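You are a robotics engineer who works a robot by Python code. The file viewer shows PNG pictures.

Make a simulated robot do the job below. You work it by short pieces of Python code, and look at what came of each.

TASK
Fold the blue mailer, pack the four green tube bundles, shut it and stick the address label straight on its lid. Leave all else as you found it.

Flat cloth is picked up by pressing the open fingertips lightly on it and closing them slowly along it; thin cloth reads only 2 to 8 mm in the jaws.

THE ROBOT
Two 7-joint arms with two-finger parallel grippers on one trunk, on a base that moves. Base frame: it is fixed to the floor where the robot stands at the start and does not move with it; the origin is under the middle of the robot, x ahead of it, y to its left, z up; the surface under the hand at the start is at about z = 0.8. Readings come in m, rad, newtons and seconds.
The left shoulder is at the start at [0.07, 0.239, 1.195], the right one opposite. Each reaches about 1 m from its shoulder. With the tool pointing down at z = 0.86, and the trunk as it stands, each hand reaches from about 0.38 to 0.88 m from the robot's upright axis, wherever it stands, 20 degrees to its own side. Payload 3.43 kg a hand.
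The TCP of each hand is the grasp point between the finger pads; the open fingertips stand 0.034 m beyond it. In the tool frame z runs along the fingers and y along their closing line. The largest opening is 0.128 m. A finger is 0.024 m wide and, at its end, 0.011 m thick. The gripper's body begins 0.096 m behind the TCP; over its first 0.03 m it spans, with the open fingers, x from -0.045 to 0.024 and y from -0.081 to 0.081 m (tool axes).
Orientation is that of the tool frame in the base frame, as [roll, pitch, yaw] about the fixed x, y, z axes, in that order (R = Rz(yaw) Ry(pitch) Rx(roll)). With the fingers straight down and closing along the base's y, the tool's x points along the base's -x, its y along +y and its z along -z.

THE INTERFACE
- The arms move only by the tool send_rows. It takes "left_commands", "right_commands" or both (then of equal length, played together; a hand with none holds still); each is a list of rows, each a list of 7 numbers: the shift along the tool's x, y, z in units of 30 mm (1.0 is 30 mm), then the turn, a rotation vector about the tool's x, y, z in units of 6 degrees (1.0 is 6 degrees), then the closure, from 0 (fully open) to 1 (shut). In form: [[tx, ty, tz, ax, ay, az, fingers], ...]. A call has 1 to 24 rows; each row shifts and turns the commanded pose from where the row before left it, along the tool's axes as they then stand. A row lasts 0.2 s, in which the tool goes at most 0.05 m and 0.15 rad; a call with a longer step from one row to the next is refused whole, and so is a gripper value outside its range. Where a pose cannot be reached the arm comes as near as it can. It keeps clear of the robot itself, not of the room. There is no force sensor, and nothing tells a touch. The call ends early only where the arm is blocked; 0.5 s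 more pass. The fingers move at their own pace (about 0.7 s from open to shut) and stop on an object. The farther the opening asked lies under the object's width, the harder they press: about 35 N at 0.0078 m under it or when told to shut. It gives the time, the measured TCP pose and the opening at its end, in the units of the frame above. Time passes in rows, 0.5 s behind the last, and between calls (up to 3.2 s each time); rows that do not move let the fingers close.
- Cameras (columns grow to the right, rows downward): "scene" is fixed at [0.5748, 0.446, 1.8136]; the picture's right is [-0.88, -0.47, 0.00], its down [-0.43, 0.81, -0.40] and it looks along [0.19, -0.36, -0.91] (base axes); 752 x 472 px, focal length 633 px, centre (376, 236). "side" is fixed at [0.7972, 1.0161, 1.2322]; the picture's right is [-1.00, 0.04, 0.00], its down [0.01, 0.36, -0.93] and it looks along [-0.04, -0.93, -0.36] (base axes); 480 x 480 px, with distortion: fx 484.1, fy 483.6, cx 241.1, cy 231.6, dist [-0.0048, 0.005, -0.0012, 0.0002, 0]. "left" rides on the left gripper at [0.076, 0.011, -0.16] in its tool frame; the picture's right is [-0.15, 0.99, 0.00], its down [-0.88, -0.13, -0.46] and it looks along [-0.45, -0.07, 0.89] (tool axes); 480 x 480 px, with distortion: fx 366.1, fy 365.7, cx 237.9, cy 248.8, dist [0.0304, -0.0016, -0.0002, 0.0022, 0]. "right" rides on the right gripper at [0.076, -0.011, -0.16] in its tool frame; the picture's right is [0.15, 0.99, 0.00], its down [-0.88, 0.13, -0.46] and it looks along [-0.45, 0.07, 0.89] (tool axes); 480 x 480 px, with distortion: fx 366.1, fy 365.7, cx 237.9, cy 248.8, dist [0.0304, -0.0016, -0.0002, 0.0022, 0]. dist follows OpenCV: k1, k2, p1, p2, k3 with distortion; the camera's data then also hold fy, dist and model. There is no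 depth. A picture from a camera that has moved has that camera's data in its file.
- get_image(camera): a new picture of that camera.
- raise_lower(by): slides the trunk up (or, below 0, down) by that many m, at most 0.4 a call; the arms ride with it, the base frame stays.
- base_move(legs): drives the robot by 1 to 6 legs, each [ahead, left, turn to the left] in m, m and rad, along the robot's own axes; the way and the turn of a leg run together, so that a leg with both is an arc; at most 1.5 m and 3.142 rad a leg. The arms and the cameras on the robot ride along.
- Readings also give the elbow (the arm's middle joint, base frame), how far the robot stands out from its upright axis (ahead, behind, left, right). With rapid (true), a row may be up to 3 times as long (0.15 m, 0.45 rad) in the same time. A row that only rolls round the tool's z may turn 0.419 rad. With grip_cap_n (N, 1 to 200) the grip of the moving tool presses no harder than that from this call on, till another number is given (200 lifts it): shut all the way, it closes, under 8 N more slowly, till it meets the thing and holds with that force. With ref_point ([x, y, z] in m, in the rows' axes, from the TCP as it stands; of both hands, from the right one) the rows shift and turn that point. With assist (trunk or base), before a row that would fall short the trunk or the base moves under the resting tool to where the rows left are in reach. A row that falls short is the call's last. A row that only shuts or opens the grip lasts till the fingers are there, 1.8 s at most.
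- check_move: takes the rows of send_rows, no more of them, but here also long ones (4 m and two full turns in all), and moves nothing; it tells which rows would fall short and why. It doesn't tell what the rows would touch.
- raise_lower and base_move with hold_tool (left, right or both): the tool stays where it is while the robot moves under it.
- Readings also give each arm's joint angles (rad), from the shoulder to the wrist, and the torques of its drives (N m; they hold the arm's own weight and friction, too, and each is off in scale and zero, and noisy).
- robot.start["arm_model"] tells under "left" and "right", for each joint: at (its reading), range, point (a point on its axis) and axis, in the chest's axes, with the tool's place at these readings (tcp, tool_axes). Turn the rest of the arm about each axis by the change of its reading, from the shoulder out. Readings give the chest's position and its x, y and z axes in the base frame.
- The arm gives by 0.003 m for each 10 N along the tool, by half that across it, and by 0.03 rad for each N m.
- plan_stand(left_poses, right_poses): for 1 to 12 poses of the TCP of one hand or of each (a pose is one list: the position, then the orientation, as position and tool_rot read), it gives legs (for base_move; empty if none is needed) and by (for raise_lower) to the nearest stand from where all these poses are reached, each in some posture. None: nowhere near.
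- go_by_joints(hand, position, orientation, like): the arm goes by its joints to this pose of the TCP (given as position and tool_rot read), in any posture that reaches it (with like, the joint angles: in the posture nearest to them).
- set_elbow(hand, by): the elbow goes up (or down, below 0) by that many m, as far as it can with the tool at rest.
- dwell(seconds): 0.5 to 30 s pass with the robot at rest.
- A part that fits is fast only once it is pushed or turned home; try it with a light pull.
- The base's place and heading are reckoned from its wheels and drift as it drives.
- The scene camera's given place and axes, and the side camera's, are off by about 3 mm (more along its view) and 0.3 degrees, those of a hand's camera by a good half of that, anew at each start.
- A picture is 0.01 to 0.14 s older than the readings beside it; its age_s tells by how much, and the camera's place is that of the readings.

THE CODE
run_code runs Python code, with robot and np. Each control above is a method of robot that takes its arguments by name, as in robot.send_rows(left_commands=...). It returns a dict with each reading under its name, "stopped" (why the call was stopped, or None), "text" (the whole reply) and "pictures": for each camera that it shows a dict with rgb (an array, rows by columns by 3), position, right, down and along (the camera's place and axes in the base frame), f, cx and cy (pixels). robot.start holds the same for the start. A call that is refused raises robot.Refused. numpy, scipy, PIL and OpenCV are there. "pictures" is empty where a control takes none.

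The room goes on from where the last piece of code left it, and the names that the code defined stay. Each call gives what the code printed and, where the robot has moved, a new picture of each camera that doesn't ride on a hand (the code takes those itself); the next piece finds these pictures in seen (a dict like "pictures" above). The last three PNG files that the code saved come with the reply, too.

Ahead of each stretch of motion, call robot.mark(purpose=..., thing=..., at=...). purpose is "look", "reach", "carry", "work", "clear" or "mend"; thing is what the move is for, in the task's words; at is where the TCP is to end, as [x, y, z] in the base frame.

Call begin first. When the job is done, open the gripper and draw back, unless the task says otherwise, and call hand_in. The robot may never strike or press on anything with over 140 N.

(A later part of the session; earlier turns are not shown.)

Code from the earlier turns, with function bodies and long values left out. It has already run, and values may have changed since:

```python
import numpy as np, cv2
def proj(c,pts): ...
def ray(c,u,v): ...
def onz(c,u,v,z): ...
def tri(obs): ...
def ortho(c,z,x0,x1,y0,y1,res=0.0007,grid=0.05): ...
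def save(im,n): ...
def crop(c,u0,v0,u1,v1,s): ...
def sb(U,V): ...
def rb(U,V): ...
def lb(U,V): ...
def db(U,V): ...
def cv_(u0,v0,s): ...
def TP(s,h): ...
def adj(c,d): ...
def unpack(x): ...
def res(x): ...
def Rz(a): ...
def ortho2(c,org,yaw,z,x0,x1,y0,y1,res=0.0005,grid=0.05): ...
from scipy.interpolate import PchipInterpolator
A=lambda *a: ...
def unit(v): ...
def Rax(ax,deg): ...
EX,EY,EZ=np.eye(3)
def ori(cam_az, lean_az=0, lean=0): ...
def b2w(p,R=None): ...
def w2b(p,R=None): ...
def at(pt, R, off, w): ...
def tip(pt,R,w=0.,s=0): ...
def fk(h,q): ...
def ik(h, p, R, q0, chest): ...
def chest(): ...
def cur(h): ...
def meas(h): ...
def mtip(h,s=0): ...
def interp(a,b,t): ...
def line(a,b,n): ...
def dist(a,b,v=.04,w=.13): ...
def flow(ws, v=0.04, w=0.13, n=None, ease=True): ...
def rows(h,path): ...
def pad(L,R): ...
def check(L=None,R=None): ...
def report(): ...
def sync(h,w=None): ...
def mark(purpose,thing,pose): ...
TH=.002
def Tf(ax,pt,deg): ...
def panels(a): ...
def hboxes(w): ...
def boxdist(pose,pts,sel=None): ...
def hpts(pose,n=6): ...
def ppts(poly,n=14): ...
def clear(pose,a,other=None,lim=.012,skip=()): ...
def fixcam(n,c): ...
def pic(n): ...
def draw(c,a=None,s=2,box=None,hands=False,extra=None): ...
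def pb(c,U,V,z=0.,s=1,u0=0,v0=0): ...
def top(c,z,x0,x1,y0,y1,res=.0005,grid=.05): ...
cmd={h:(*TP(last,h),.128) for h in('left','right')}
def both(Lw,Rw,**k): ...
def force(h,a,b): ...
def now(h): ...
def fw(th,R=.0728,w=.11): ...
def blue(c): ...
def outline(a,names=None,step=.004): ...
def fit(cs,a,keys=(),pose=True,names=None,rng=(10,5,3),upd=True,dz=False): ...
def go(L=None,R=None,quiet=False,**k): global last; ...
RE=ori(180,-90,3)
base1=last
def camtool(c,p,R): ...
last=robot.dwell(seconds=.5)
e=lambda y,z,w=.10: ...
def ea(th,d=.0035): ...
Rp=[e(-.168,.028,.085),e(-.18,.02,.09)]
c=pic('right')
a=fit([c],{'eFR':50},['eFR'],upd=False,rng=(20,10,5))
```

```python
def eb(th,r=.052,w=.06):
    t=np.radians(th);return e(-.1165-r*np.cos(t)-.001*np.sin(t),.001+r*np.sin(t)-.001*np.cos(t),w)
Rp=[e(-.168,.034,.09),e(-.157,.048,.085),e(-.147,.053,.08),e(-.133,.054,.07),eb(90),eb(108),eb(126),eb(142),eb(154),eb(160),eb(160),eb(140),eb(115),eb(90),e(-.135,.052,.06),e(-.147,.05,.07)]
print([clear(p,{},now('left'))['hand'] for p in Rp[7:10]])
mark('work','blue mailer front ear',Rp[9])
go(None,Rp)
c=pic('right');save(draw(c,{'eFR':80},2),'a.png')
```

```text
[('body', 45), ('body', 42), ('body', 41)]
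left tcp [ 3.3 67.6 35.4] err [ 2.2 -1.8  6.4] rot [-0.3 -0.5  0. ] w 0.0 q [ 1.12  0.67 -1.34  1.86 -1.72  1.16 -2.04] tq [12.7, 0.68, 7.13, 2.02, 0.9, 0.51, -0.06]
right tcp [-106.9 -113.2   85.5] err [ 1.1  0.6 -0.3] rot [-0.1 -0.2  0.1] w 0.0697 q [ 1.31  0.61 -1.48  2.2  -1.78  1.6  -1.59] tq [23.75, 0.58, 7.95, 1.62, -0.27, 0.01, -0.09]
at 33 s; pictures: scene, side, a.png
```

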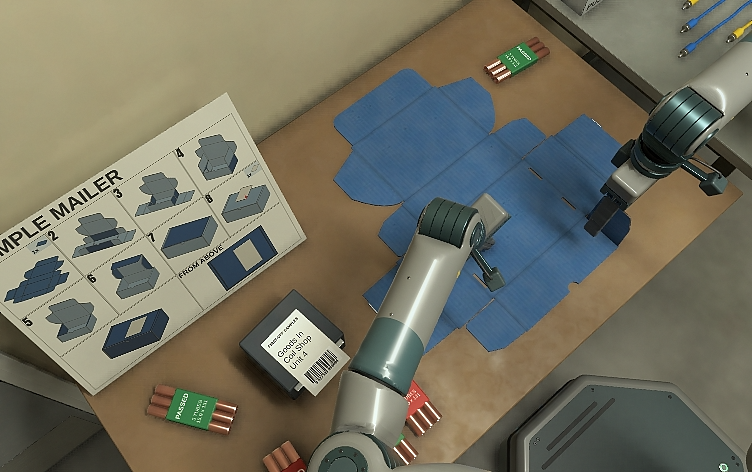

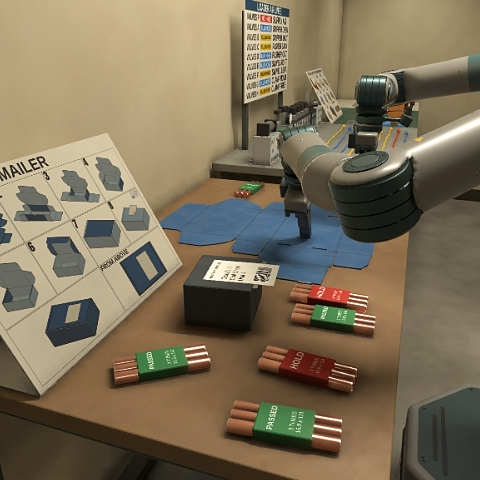

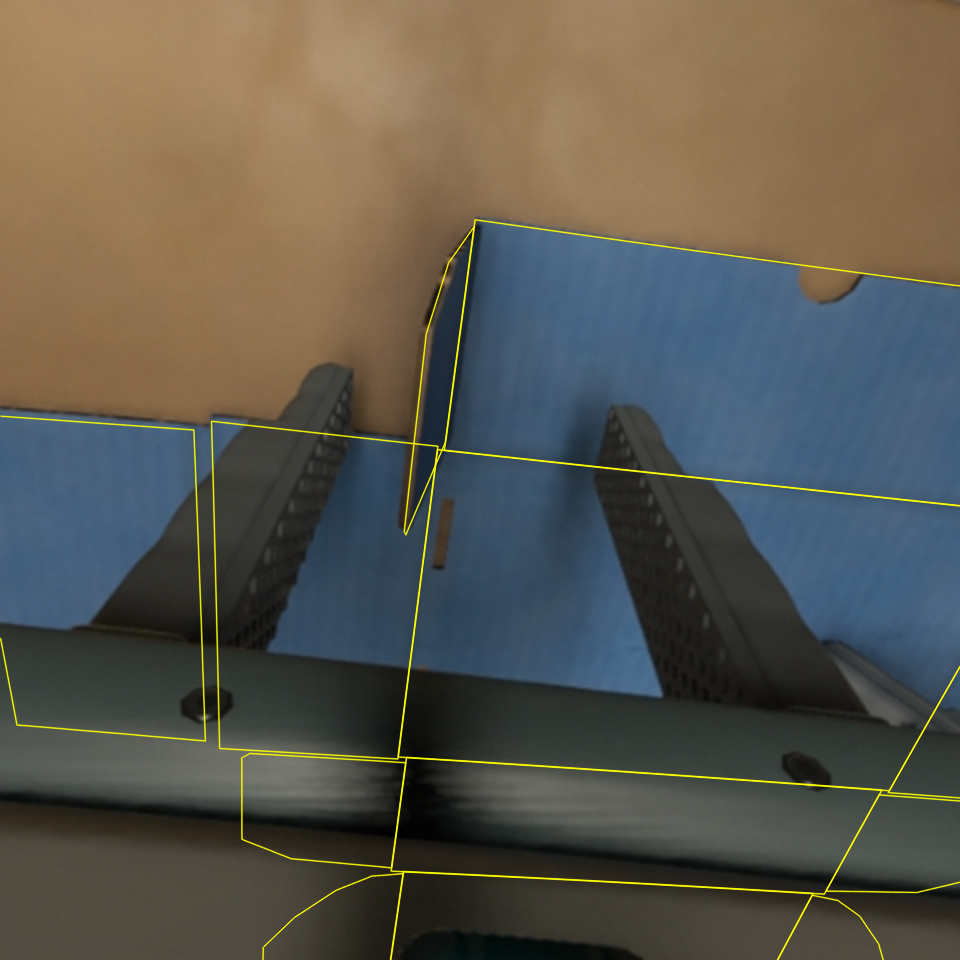

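```python
ST={'eFR':80,'F':1.5}
S=pic('scene');ST=fit([S],ST,[]);sync('right') if False else None
def kframe(phi,e_,al,s0=.042,n0=.018,w=0.):
    # hand pinching the right back ear
    K=Tf(-EY,(.0767,0),phi)@Tf(-EX,(0,-.1147),e_);Q=K[:3,:3];a=np.radians(al)
    d=A(np.sin(a),-np.cos(a),0);x=A(np.cos(a),np.sin(a),0);z=-d;M=Q@np.stack([x,np.cross(z,x),z],1)
    return tip((K@A(.0767+s0,-.1147-n0,TH/2,1))[:3],M,w)
def track(h,path,q=None,show=1):
    q=A(*last[h+'_joint angles']) if q is None else q;o=[]
    for i,p in enumerate(path):
        q,er=ik(h,*b2w(p[0],p[1]),q,chest());o.append(q)
        if i%show==0 or i==len(path)-1: print(i,q.round(2),round(er,2),'elbow',w2b(chest()[0]+chest()[1]@fk(h,q)[2][3]).round(2))
    return q
RE0=ori(0,-90,2)
e0=lambda y,z,w=.125:tip([.112,y,z],RE0,w,1)
ws=[cur('right'),tip([-.09,-.13,.10],ori(160),.09),tip([.02,-.14,.10],ori(90),.11),tip([.10,-.135,.04],ori(10),.125),e0(-.1925,.004)]
Rp0=flow(ws,w=.145);print(len(Rp0));q=track('right',Rp0,show=6)
prof=[(0,60),(15,57),(30,50),(50,36),(70,18),(90,0),(110,-16),(130,-30),(150,-42),(165,-48),(176,-50)]
for ph,e_ in prof:
    p=kframe(ph,e_,30);print(ph,e_,clear(p,dict(ST,K=ph,eKR=e_,lid=min(0,(152-ph)*1.4)),skip=('eKR',),lim=.02))
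q=track('right',[kframe(ph,e_,30) for ph,e_ in prof],q)
```

```text
fit d(mm) [-0.9  0.1] dyaw -0.3 dz 0.0 {} [395] med 0.12
23
0 [ 1.33  0.61 -1.46  2.19 -1.74  1.62 -1.52] 0.0 elbow [-0.15 -0.46  0.31]
6 [ 1.39  0.59 -1.4   2.   -1.68  1.69 -0.84] 0.0 elbow [-0.14 -0.46  0.33]
12 [ 1.38  0.53 -1.37  1.74 -1.71  1.7  -0.18] 0.0 elbow [-0.13 -0.43  0.33]
18 [ 1.32  0.46 -1.35  1.55 -1.79  1.68  0.54] 0.0 elbow [-0.12 -0.41  0.3 ]
22 [ 1.24  0.41 -1.33  1.38 -1.87  1.59  0.91] 0.0 elbow [-0.12 -0.39  0.27]
0 60 {'K': ('tip-', np.float64(12.0)), 'zmin': np.float64(5.9)}
15 57 {'K': ('tip-', np.float64(12.0)), 'zmin': np.float64(18.5)}
30 50 {'K': ('tip-', np.float64(12.0)), 'zmin': np.float64(26.6)}
50 36 {'K': ('tip-', np.float64(12.0)), 'zmin': np.float64(28.6)}
70 18 {'K': ('tip-', np.float64(12.0)), 'zmin': np.float64(29.7)}
90 0 {'K': ('tip-', np.float64(12.0)), 'zmin': np.float64(32.6)}
110 -16 {'K': ('tip-', np.float64(12.0)), 'zmin': np.float64(29.3)}
130 -30 {'K': ('tip-', np.float64(12.0)), 'zmin': np.float64(26.8)}
150 -42 {'K': ('tip-', np.float64(12.0)), 'zmin': np.float64(23.6)}
165 -48 {'base': ('tip-', np.float64(19.5)), 'K': ('tip-', np.float64(12.0)), 'OR': ('tip-', np.float64(15.1)), 'zmin': np.float64(16.1)}
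176 -50 {'base': ('tip-', np.float64(12.4)), 'K': ('tip-', np.float64(12.0)), 'OR': ('tip-', np.float64(5.9)), 'zmin': np.float64(6.8)}
0 [ 1.31  0.05 -1.14  0.17 -1.5   1.87 -0.02] 0.57 elbow [-0.08 -0.24  0.3 ]
1 [ 1.16  0.37 -1.05  0.96 -1.5   1.68  0.27] 0.0 elbow [-0.12 -0.37  0.25]
2 [ 1.05  0.52 -0.97  1.29 -1.54  1.49  0.23] 0.0 elbow [-0.16 -0.43  0.22]
3 [ 0.88  0.64 -0.84  1.5  -1.53  1.27 -0.09] 0.0 elbow [-0.22 -0.48  0.18]
4 [ 0.76  0.64 -0.71  1.48 -1.39  1.23 -0.67] 0.0 elbow [-0.25 -0.48  0.15]
5 [ 0.74  0.6  -0.65  1.39 -1.32  1.33 -1.22] 0.0 elbow [-0.24 -0.47  0.14]
6 [ 0.76  0.59 -0.66  1.4  -1.36  1.4  -1.62] 0.0 elbow [-0.24 -0.47  0.15]
7 [ 0.77  0.62 -0.7   1.54 -1.5   1.38 -1.87] 0.0 elbow [-0.24 -0.48  0.15]
8 [ 0.73  0.68 -0.74  1.77 -1.73  1.28 -1.99] 0.0 elbow [-0.26 -0.49  0.15]
9 [ 0.66  0.72 -0.75  1.95 -1.98  1.18 -2.02] 0.0 elbow [-0.28 -0.51  0.14]
10 [ 0.56  0.74 -0.75  2.05 -2.19  1.06 -2.03] 0.0 elbow [-0.31 -0.51  0.13]
at 33 s; pictures: none, as the robot has not moved
```

```python
RH=ori(180,90,14)
Lw=[cur('left'),tip([.008,.065,.03],ori(180,90,27),0),tip([.04,.22,.035],RH,0),tip([.05,.243,.010],RH,0)]
Lp=flow(Lw,v=.025)
print(min(clear(p,ST).get('eFR',(0,99))[1] for p in Rp0[3:]),min(clear(a,{},b)['hand'][1] for a,b in zip(*pad(Lp,Rp0))))
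t=check(Lp,Rp0)
mark('reach','blue mailer back ear',Rp0[-1])
go(Lp,Rp0);base1=last;print(mtip('left'),mtip('right',1))
c=pic('right');save(draw(c,ST,3,hands=True),'a.png')
```

```text
99 102
every row is in reach
left tcp [ 49.4 249.7  43.7] err [-0.6 -1.5  0.7] rot [-0.1 -0.1 -0. ] w 0.0 q [ 1.22  0.86 -1.37  1.73 -1.65  1.35 -2.3 ] tq [16.7, 2.44, 13.68, 0.57, 0.72, 0.05, -0.09]
right tcp [ 113.4 -128.5   38.4] err [ 1.4  2.7 -1.8] rot [-0.1  0.  -0.2] w 0.1248 q [ 1.25  0.41 -1.33  1.4  -1.86  1.59  0.93] tq [29.44, 0.37, 9.61, 2.41, -0.47, -0.15, -0.21]
[0.0493809  0.24144672 0.01072852] [ 0.11323125 -0.18976676  0.00232339]
at 38 s; pictures: scene, side, a.png
```

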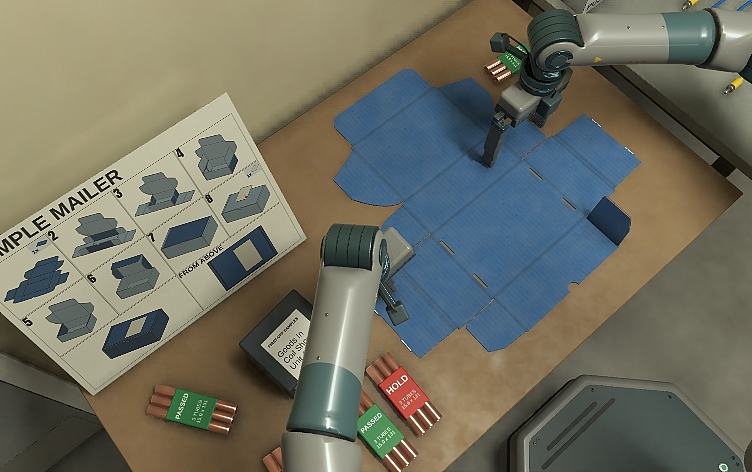

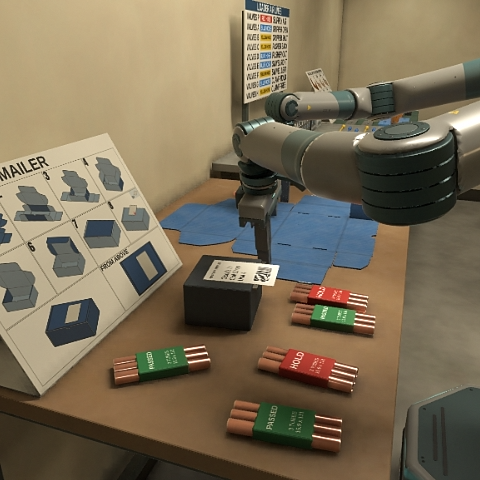

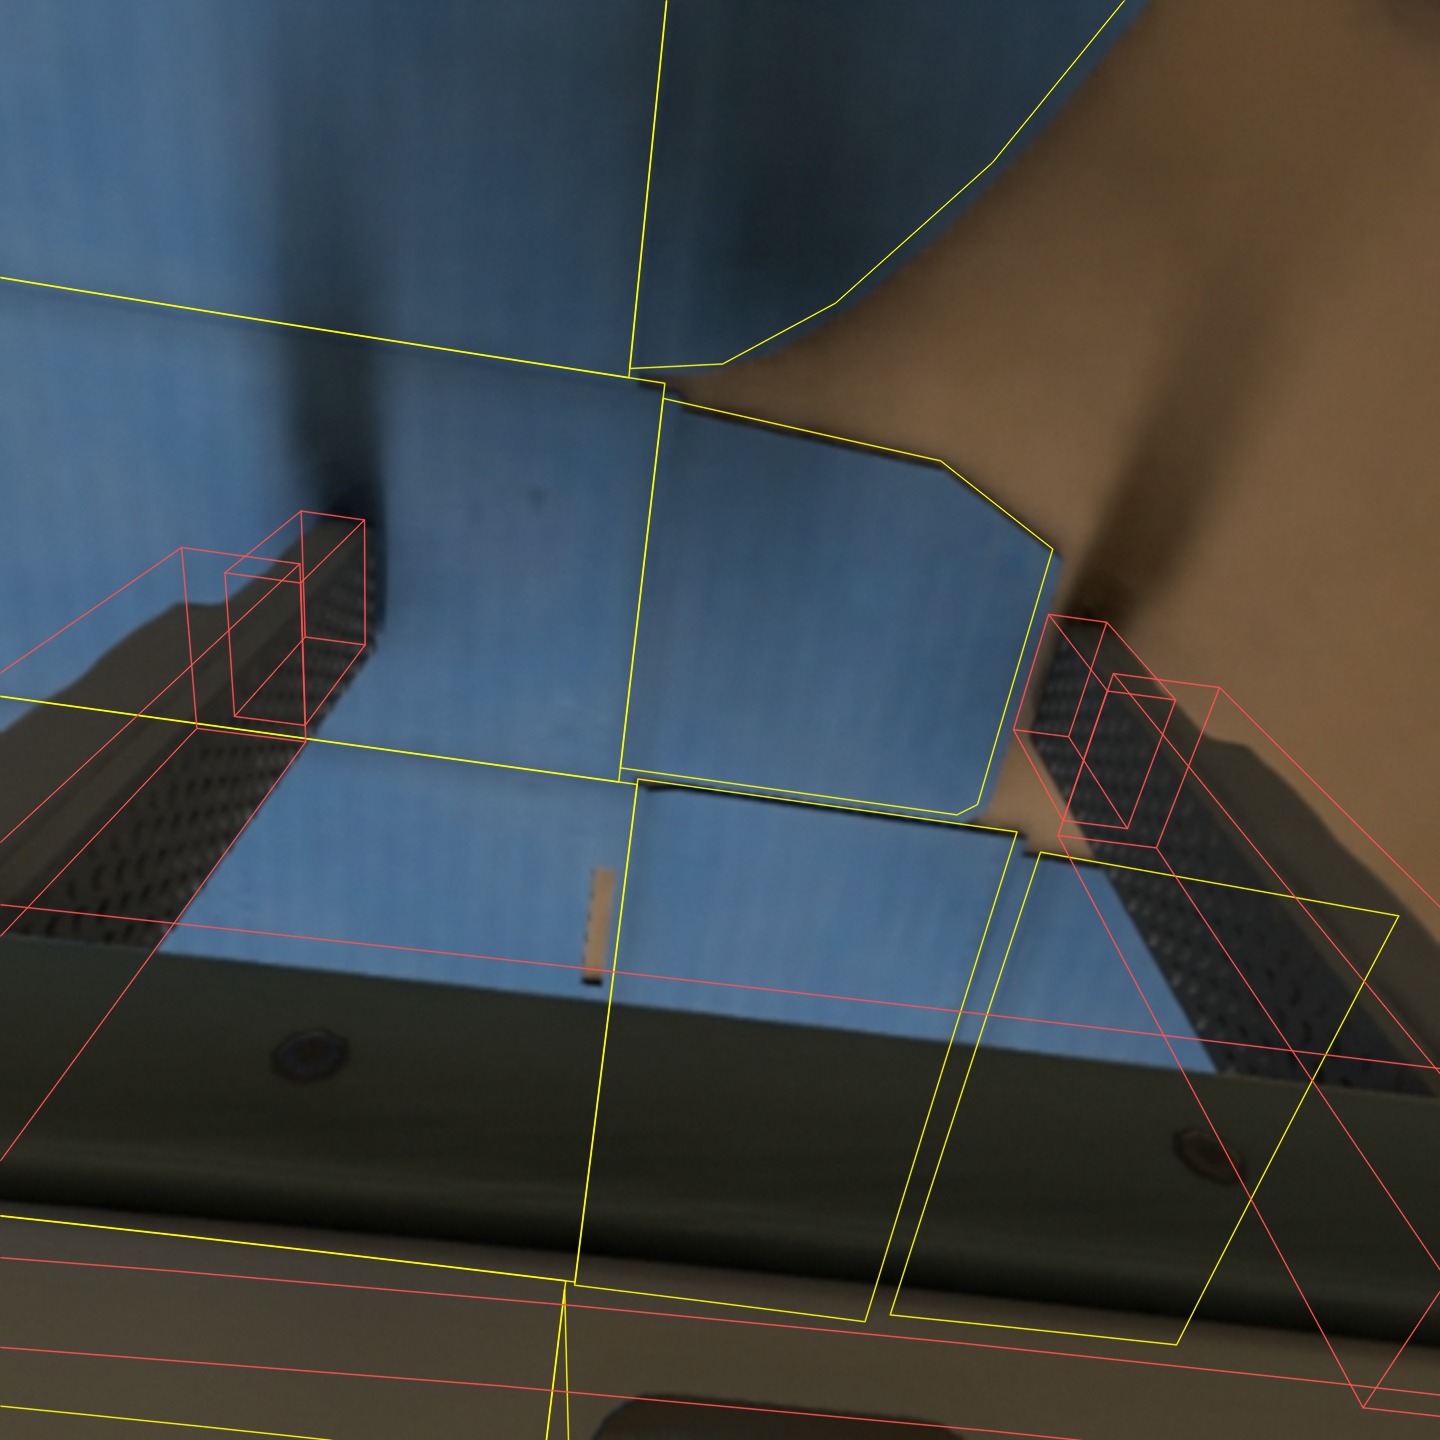

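```python
def ka(th,d=.0032): t=np.radians(th);R=.0728-d;return e0(-.1172-R*np.cos(t),.0008+R*np.sin(t))
Rp=[e0(-.1915,.001),e0(-.190,-.001),e0(-.1868,-.001),e0(-.1868,0)]+[ka(t) for t in(0,1,2.5,4.5,7,9.5,12,15,18,21,24,27.5,31,35,39,43,47,51)]
Lp=line(cur('left'),tip([.05,.243,-.003],RH,0),2)
mark('work','blue mailer back ear',Rp[-1])
go(Lp,Rp);print(force('right',base1,last),force('left',base1,last))
c=pic('right');save(draw(c,dict(ST,eKR=51),3),'a.png')
```

```text
left tcp [ 50.4 249.6  37.5] err [ 0.4 -1.6  7.5] rot [-0.1 -0.2 -0. ] w 0.0 q [ 1.21  0.86 -1.37  1.72 -1.66  1.34 -2.3 ] tq [13.05, 2.98, 8.86, -0.42, 0.01, 0.27, -0.14]
right tcp [113.9 -98.8  93.3] err [1.9 0.9 2.3] rot [-0.1 -0.1 -0. ] w 0.1248 q [ 1.32  0.36 -1.31  1.41 -1.82  1.66  0.98] tq [30.05, 0.17, 9.25, 2.51, -0.35, 0.03, 0.17]
[ 0.7  0.3 -0.9] [-1.3 -0.3  9.3]
at 43 s; pictures: scene, side, a.png
```

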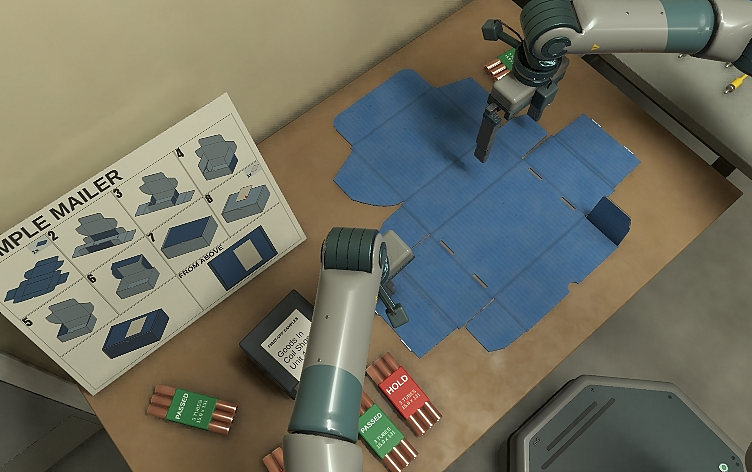

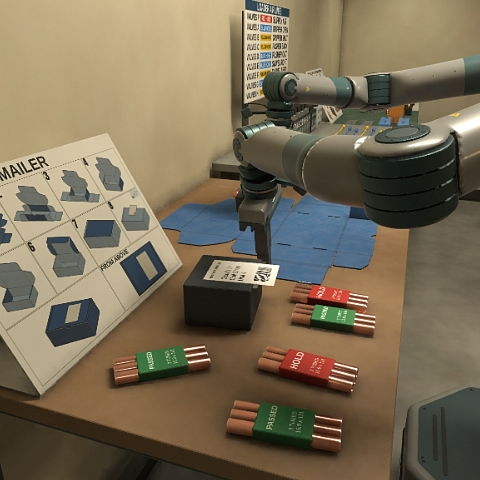

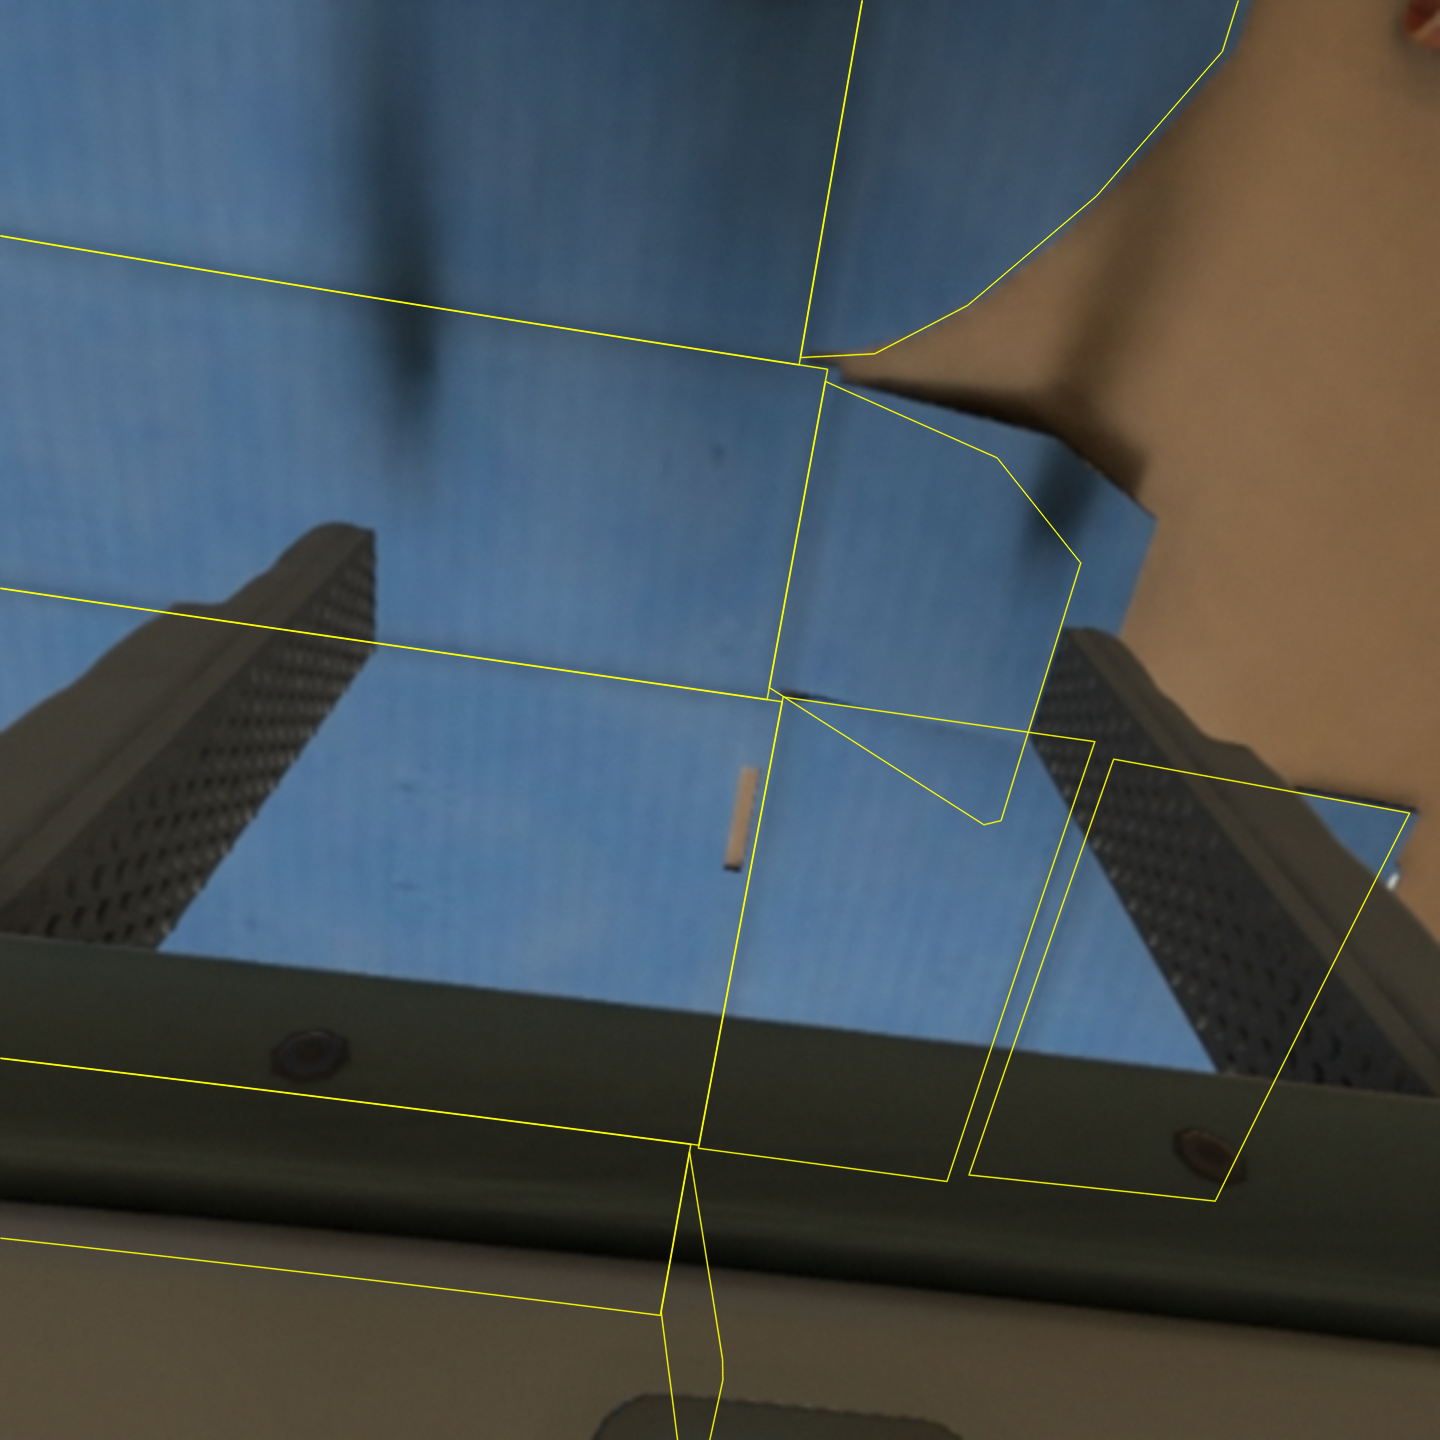

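```python
S=pic('scene')
a=fit([c],dict(ST,eKR=12),['eKR','K'],upd=False);a2=fit([S],dict(ST,eKR=12),['eKR','K'],upd=False)
a2=fit([c],dict(ST,eKR=12),['eKR'],upd=False)
save(draw(c,a2,2),'a.png')
```

```text
fit d(mm) [ 1.3 -2.3] dyaw -0.05 dz 0.0 {'eKR': np.float64(10.8), 'K': np.float64(0.1)} [46] med 0.11
fit d(mm) [-0.   0.5] dyaw 0.05 dz -0.0 {'eKR': np.float64(11.6), 'K': np.float64(0.1)} [391] med 0.13
fit d(mm) [ 1.3 -2.3] dyaw -0.06 dz 0.0 {'eKR': np.float64(10.8)} [46] med 0.12
at 43 s; pictures: a.png
```

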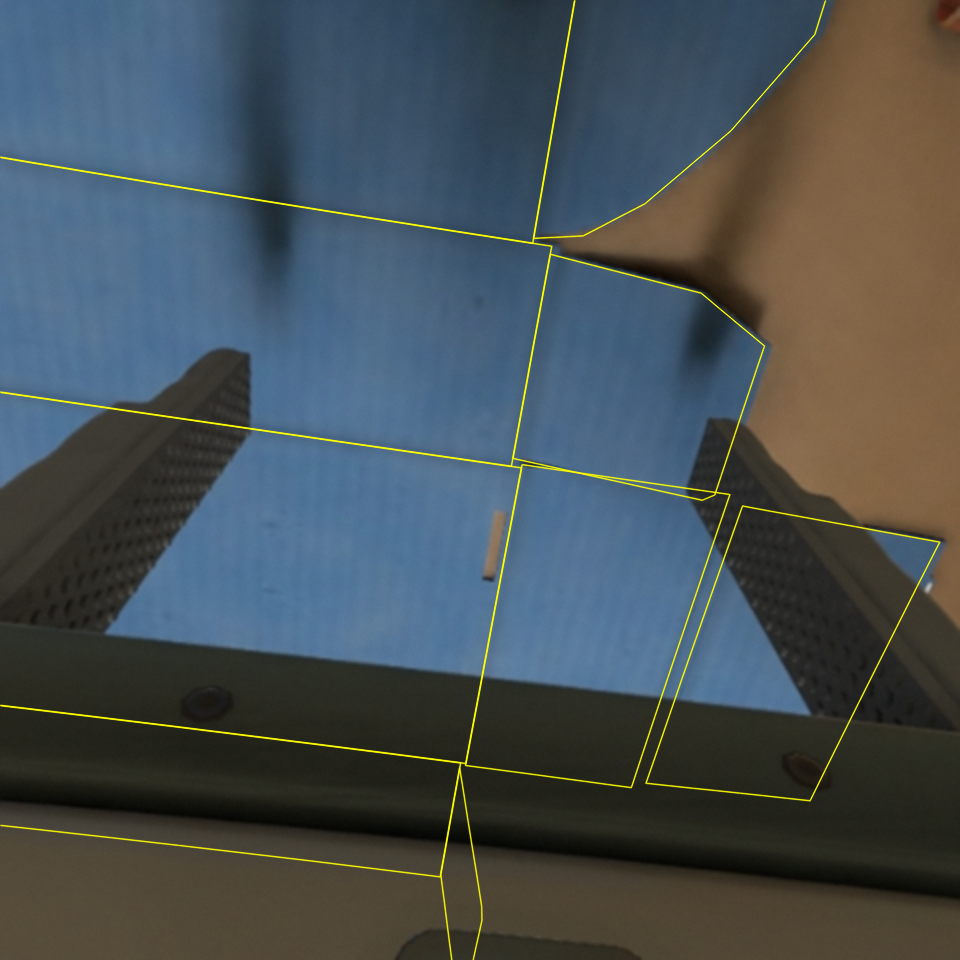

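```python
def shift(h,d): p,R,w=cur(h);cmd[h]=(*b2w(p+A(*d),R),w)
shift('right',(.0005,.0025,0))
S0_,N0_,AL=.040,.027,22
def kp(th,lean,al,D,w,out=0.):
    t=np.radians(th);l=np.radians(lean);M=kframe(0,90-lean,al)[1]
    E=A(.0767+S0_,-.1147-.0728*np.cos(t)-.00075*np.sin(t),.001+.0728*np.sin(t)-.00075*np.cos(t))
    return tip(E-D*A(0,-np.sin(l),np.cos(l))+out*A(0,-np.cos(l),-np.sin(l)),M,w,1)
print(kframe(0,88,0)[1].round(2),RE0.round(2))
Rp=flow([cur('right'),tip([.115,-.19,.04],kp(11,14,0,0,0)[1],.11,1),kp(11,24,0,.003,.10,.006),kp(11,25,0,.009,.10,.001)],v=.02,w=.1)
Rp+=[kp(*x) for x in((14,26,0,.009,.10,-.001),(20,28,2,.009,.095,-.001),(27,31,6,.010,.085,-.001),(34,34,11,.012,.07,-.001),(41,37,16,.018,.055,0),(47,38,20,.026,.04,0),(52,38,22,.036,.026,0),(52,38,22,.0458,.014,0))]
G=kframe(0,52,AL,S0_,N0_);Rp+=[(G[0],G[1],.008),G,G]
print([clear(p,{})['zmin'] for p in Rp],len(Rp))
t=check(None,Rp)
```

```text
[[ 1.    0.    0.  ]
 [ 0.   -1.    0.03]
 [ 0.   -0.03 -1.  ]] [[ 1.   -0.   -0.  ]
 [ 0.   -1.    0.03]
 [-0.   -0.03 -1.  ]]
[np.float64(51.1), np.float64(44.8), np.float64(38.0), np.float64(23.5), np.float64(5.3), np.float64(0.9), np.float64(5.4), np.float64(12.2), np.float64(18.6), np.float64(23.6), np.float64(24.6), np.float64(23.2), np.float64(19.2), np.float64(11.5), np.float64(9.5), np.float64(12.0), np.float64(12.0)] 17
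every row is in reach
at 43 s; pictures: scene, side
```

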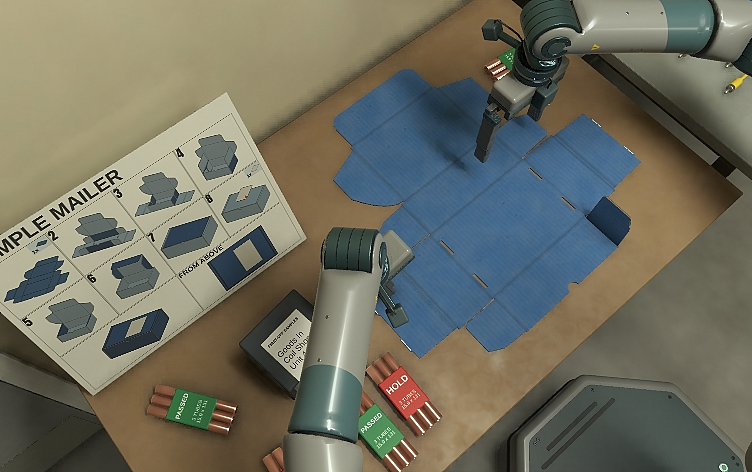

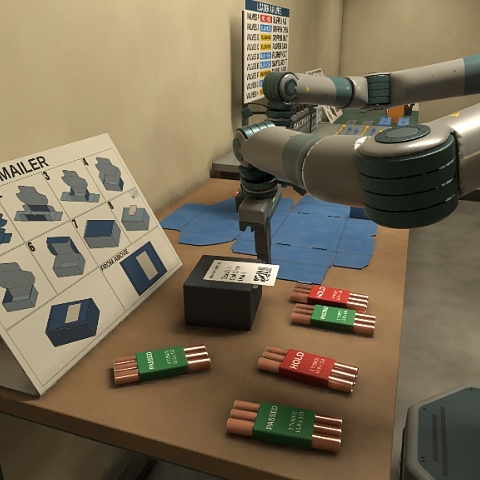

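```python
mark('work','blue mailer back ear',G)
go(None,Rp);print(force('right',base1,last),force('left',base1,last),last['chest position'])
c=pic('right');save(draw(c,dict(ST,eKR=52),2,hands=True),'a.png');save(draw(pic('scene'),dict(ST,eKR=52),5,(420,20,660,220)),'b.png')
```

```text
left tcp [ 50.7 249.9  37.5] err [ 0.7 -1.3  7.5] rot [-0.  -0.2 -0. ] w 0.0 q [ 1.21  0.86 -1.37  1.72 -1.66  1.34 -2.3 ] tq [13.42, 2.07, 9.06, -0.04, 0.26, -0.01, -0.07]
right tcp [ 130.  -151.7   47.5] err [ 0.6 -1.   0.4] rot [ 0.3 -0.1 -0.2] w 0.0021 q [ 1.19  0.34 -1.09  0.74 -1.33  1.72  0.21] tq [30.02, 3.84, 5.39, 2.72, -0.42, 0.41, -0.1]
[ 1.6  2.8 -1. ] [-1.3  1.   8.9] [0.0608, 0.119, 1.1931]
at 47 s; pictures: scene, side, a.png, b.png
```

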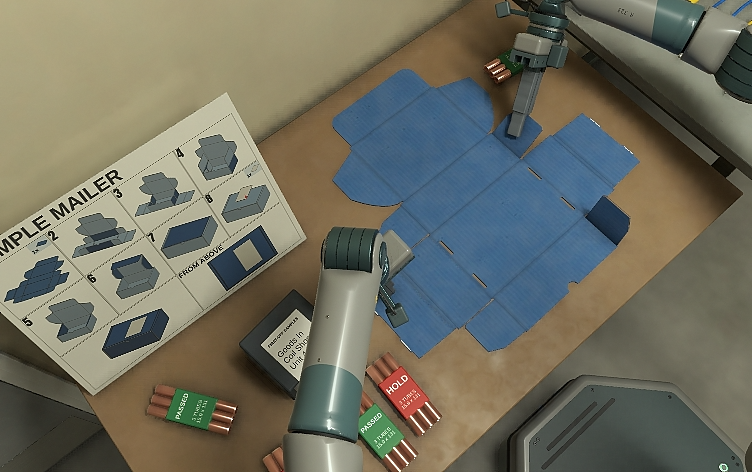

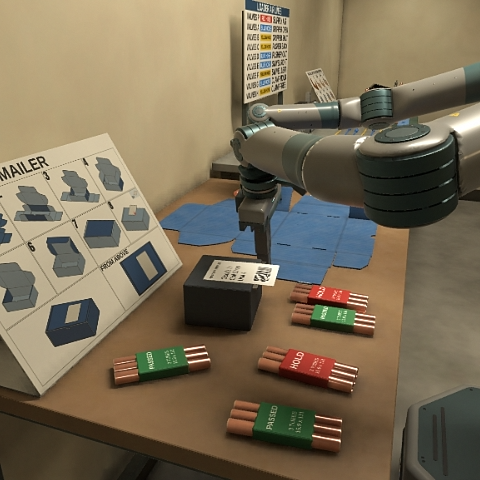

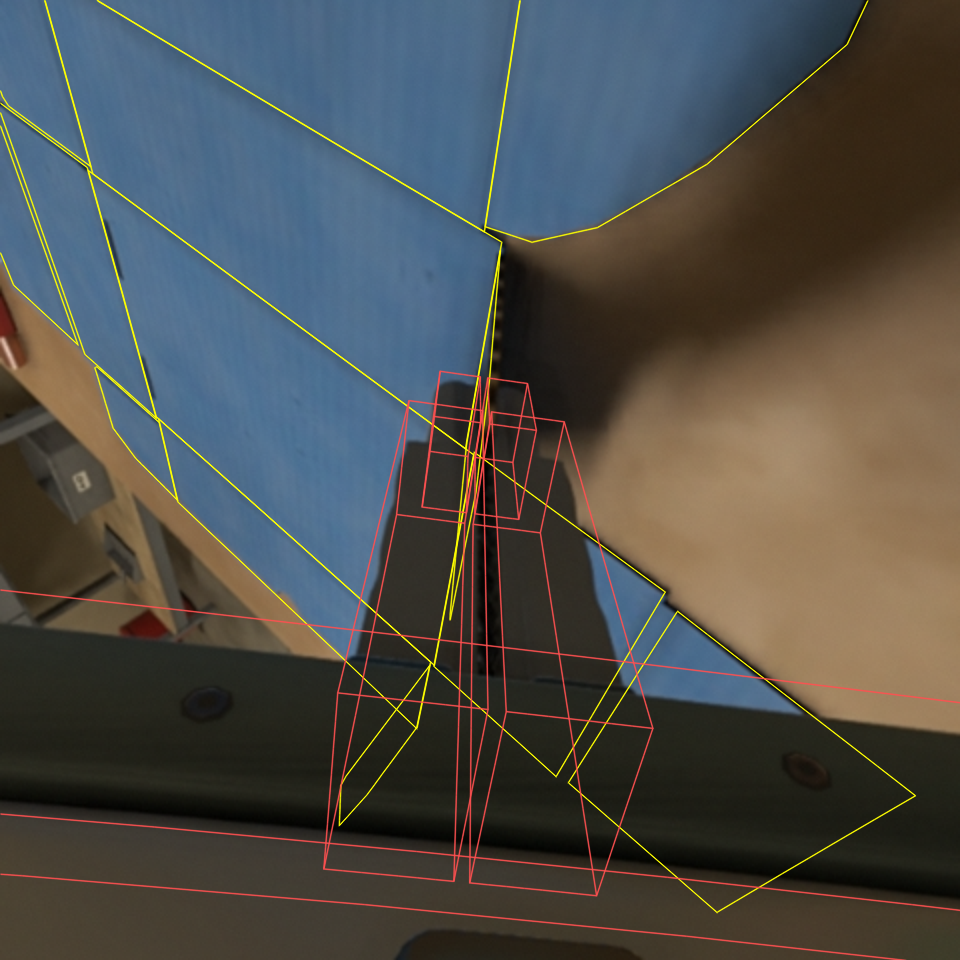

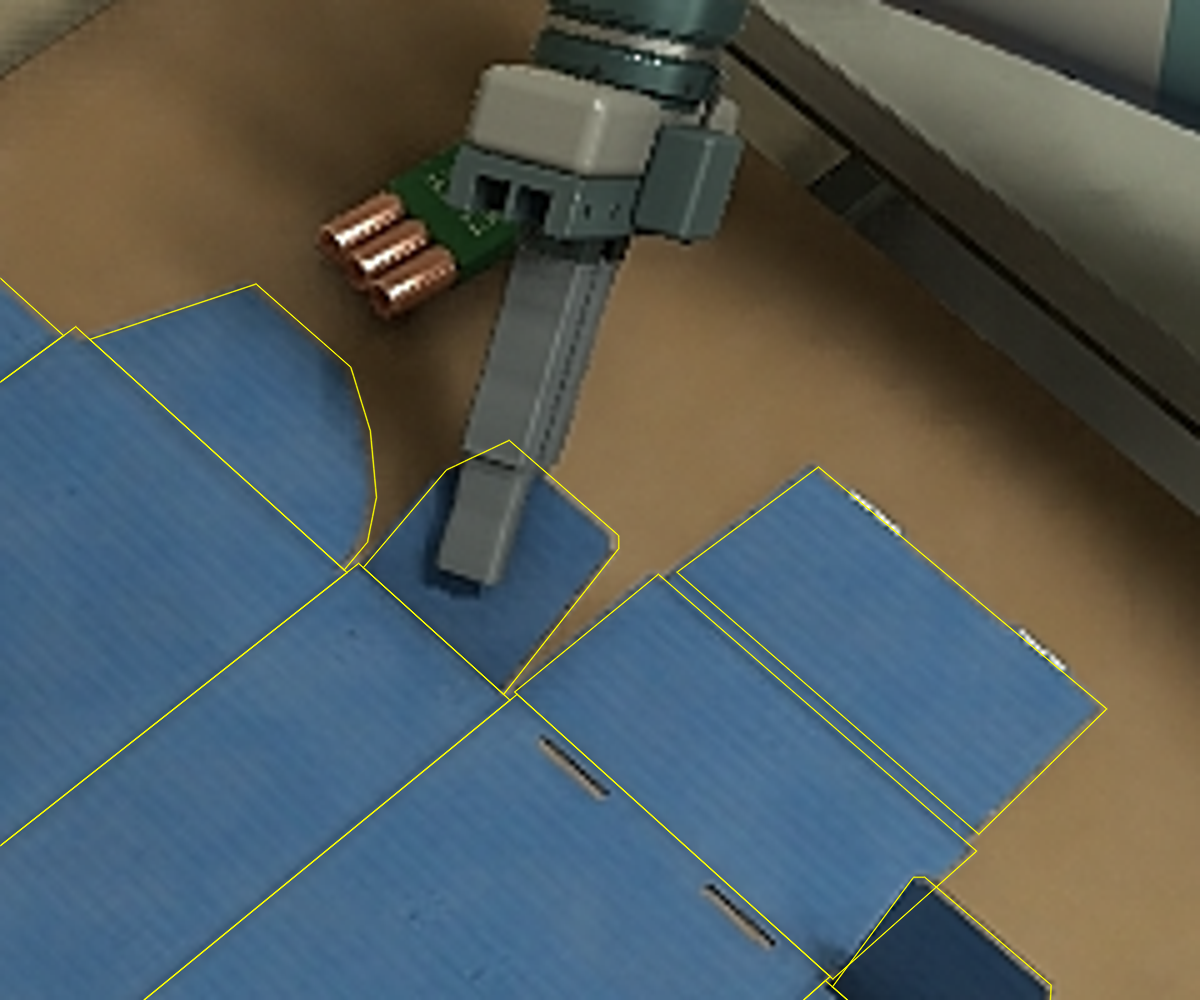

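```python
ephi=PchipInterpolator([0,20,50,90,130,160,178],[52,48,30,2,-19,-31,-37])
kf=lambda ph:kframe(ph,float(ephi(ph)),AL,S0_,N0_)
Rp=[kf(p) for p in [2,6]+list(np.linspace(11,90,15))]
print(max(dist(a,b,.05,.15) for a,b in zip(Rp,Rp[1:])),[clear(kf(p),{})['zmin'] for p in(20,50,90,130,160,176)])
t=check(None,Rp)
mark('work','blue mailer back wall',Rp[-1])
go(None,Rp);print(force('left',base1,last),last['chest position'])
S=pic('scene');D=pic('side');a=dict(ST,K=90,eKR=2)
save(draw(S,a,3.5,(320,20,700,380)),'a.png');save(draw(D,a,5,(140,60,420,300)),'b.png')
```

```text
0.8158939253151358 [np.float64(26.0), np.float64(27.1), np.float64(29.9), np.float64(22.2), np.float64(17.3), np.float64(9.0)]
every row is in reach
left tcp [ 51.1 248.8  38.6] err [ 1.1 -2.4  8.6] rot [-0.  -0.2 -0. ] w 0.0 q [ 1.21  0.86 -1.37  1.71 -1.66  1.34 -2.31] tq [13.19, 2.17, 9.04, -0.19, 0.14, 0.15, -0.01]
right tcp [  75.4 -175.9   54.1] err [ 0.7 -2.7  0.4] rot [ 0.2  0.2 -0. ] w 0.0021 q [ 0.68  0.64 -0.64  1.36 -1.15  1.27 -1.34] tq [23.74, 7.36, 7.36, 5.85, 0.52, -0.16, -0.35]
[-1.3  0.5  9.2] [0.0599, 0.1172, 1.1925]
at 51 s; pictures: scene, side, a.png, b.png
```

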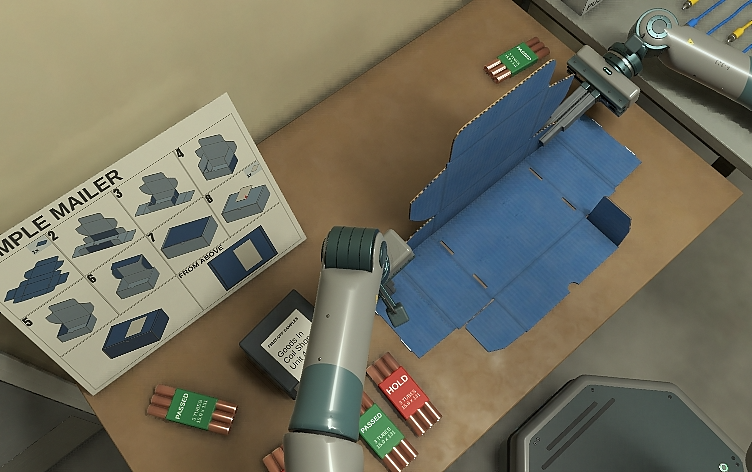

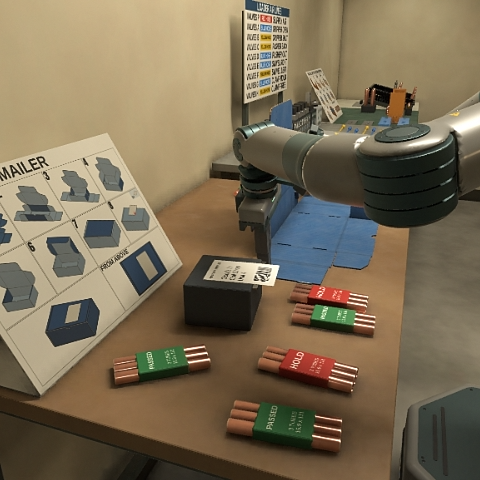

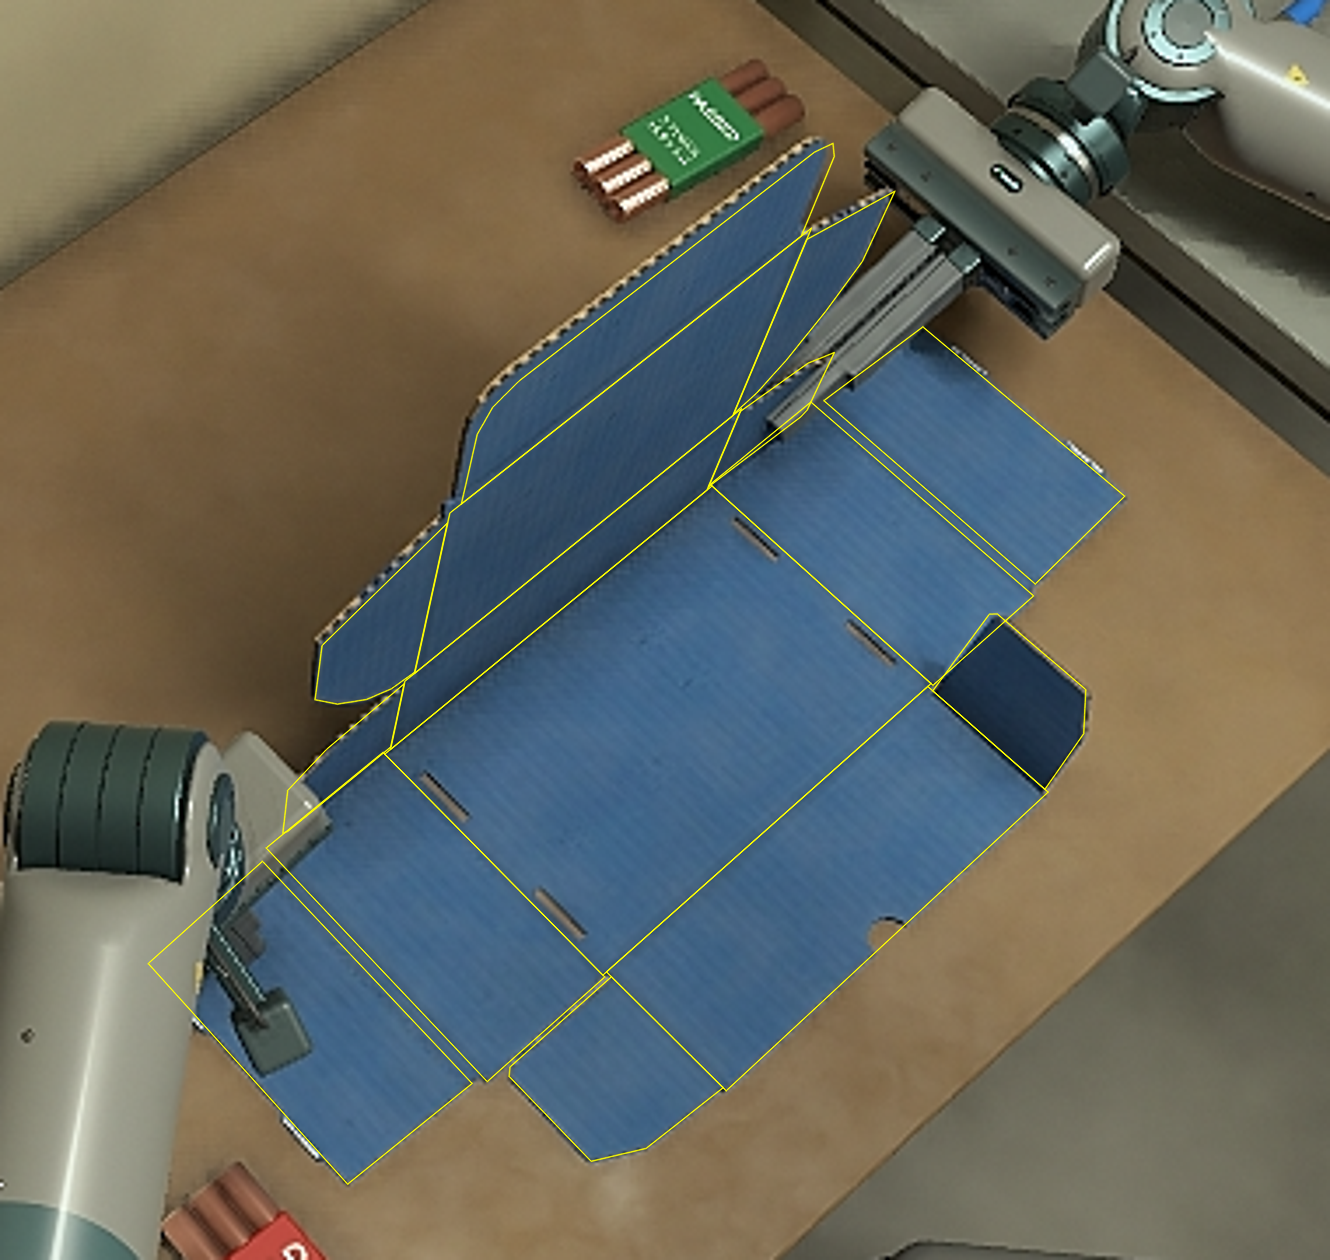

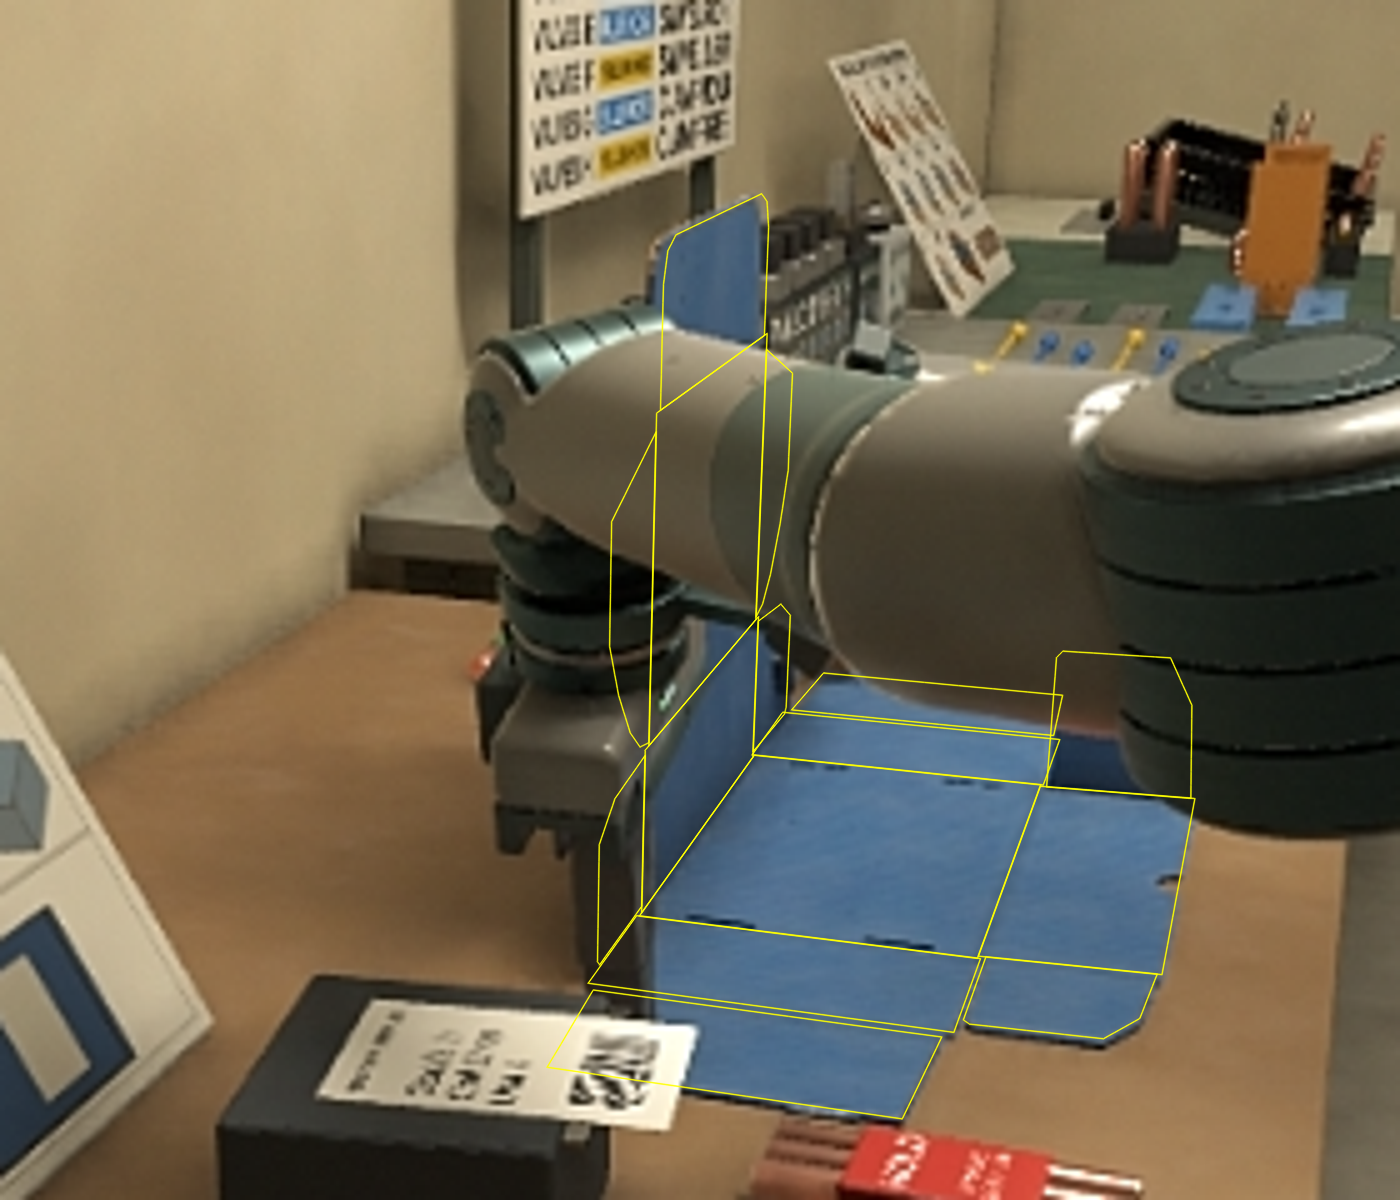

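```python
print(w2b(last['right_elbow']))
Rp=[kf(p) for p in np.linspace(95,145,10)]
t=check(None,Rp+[kf(p) for p in(155,165,175)])
mark('work','blue mailer back wall',Rp[-1])
go(None,Rp);print(force('left',base1,last),last['chest position'],w2b(last['right_elbow']))
S=pic('scene');a=dict(ST,K=145,eKR=-25)
save(draw(S,a,3.5,(340,60,740,400)),'a.png')
```

```text
[-0.26260383 -0.48036362  0.1338    ]
every row is in reach
left tcp [ 49.5 246.9  36.7] err [-0.5 -4.3  6.7] rot [-0.  -0.2 -0.1] w 0.0 q [ 1.21  0.86 -1.37  1.71 -1.66  1.34 -2.31] tq [13.39, 2.76, 9.12, -0.24, 0.08, 0.3, 0.12]
right tcp [  47.3 -170.5   53.2] err [-0.6 -2.9  1.4] rot [0.4 1.9 0.3] w 0.0027 q [ 0.64  0.68 -0.62  1.58 -1.39  1.25 -2.13] tq [22.76, 7.5, 7.06, 6.62, -0.19, -1.08, -0.8]
[-1.1 -0.3  8.6] [0.0595, 0.1167, 1.1925] [-0.27742247 -0.49699665  0.1324    ]
at 54 s; pictures: scene, side, a.png
```

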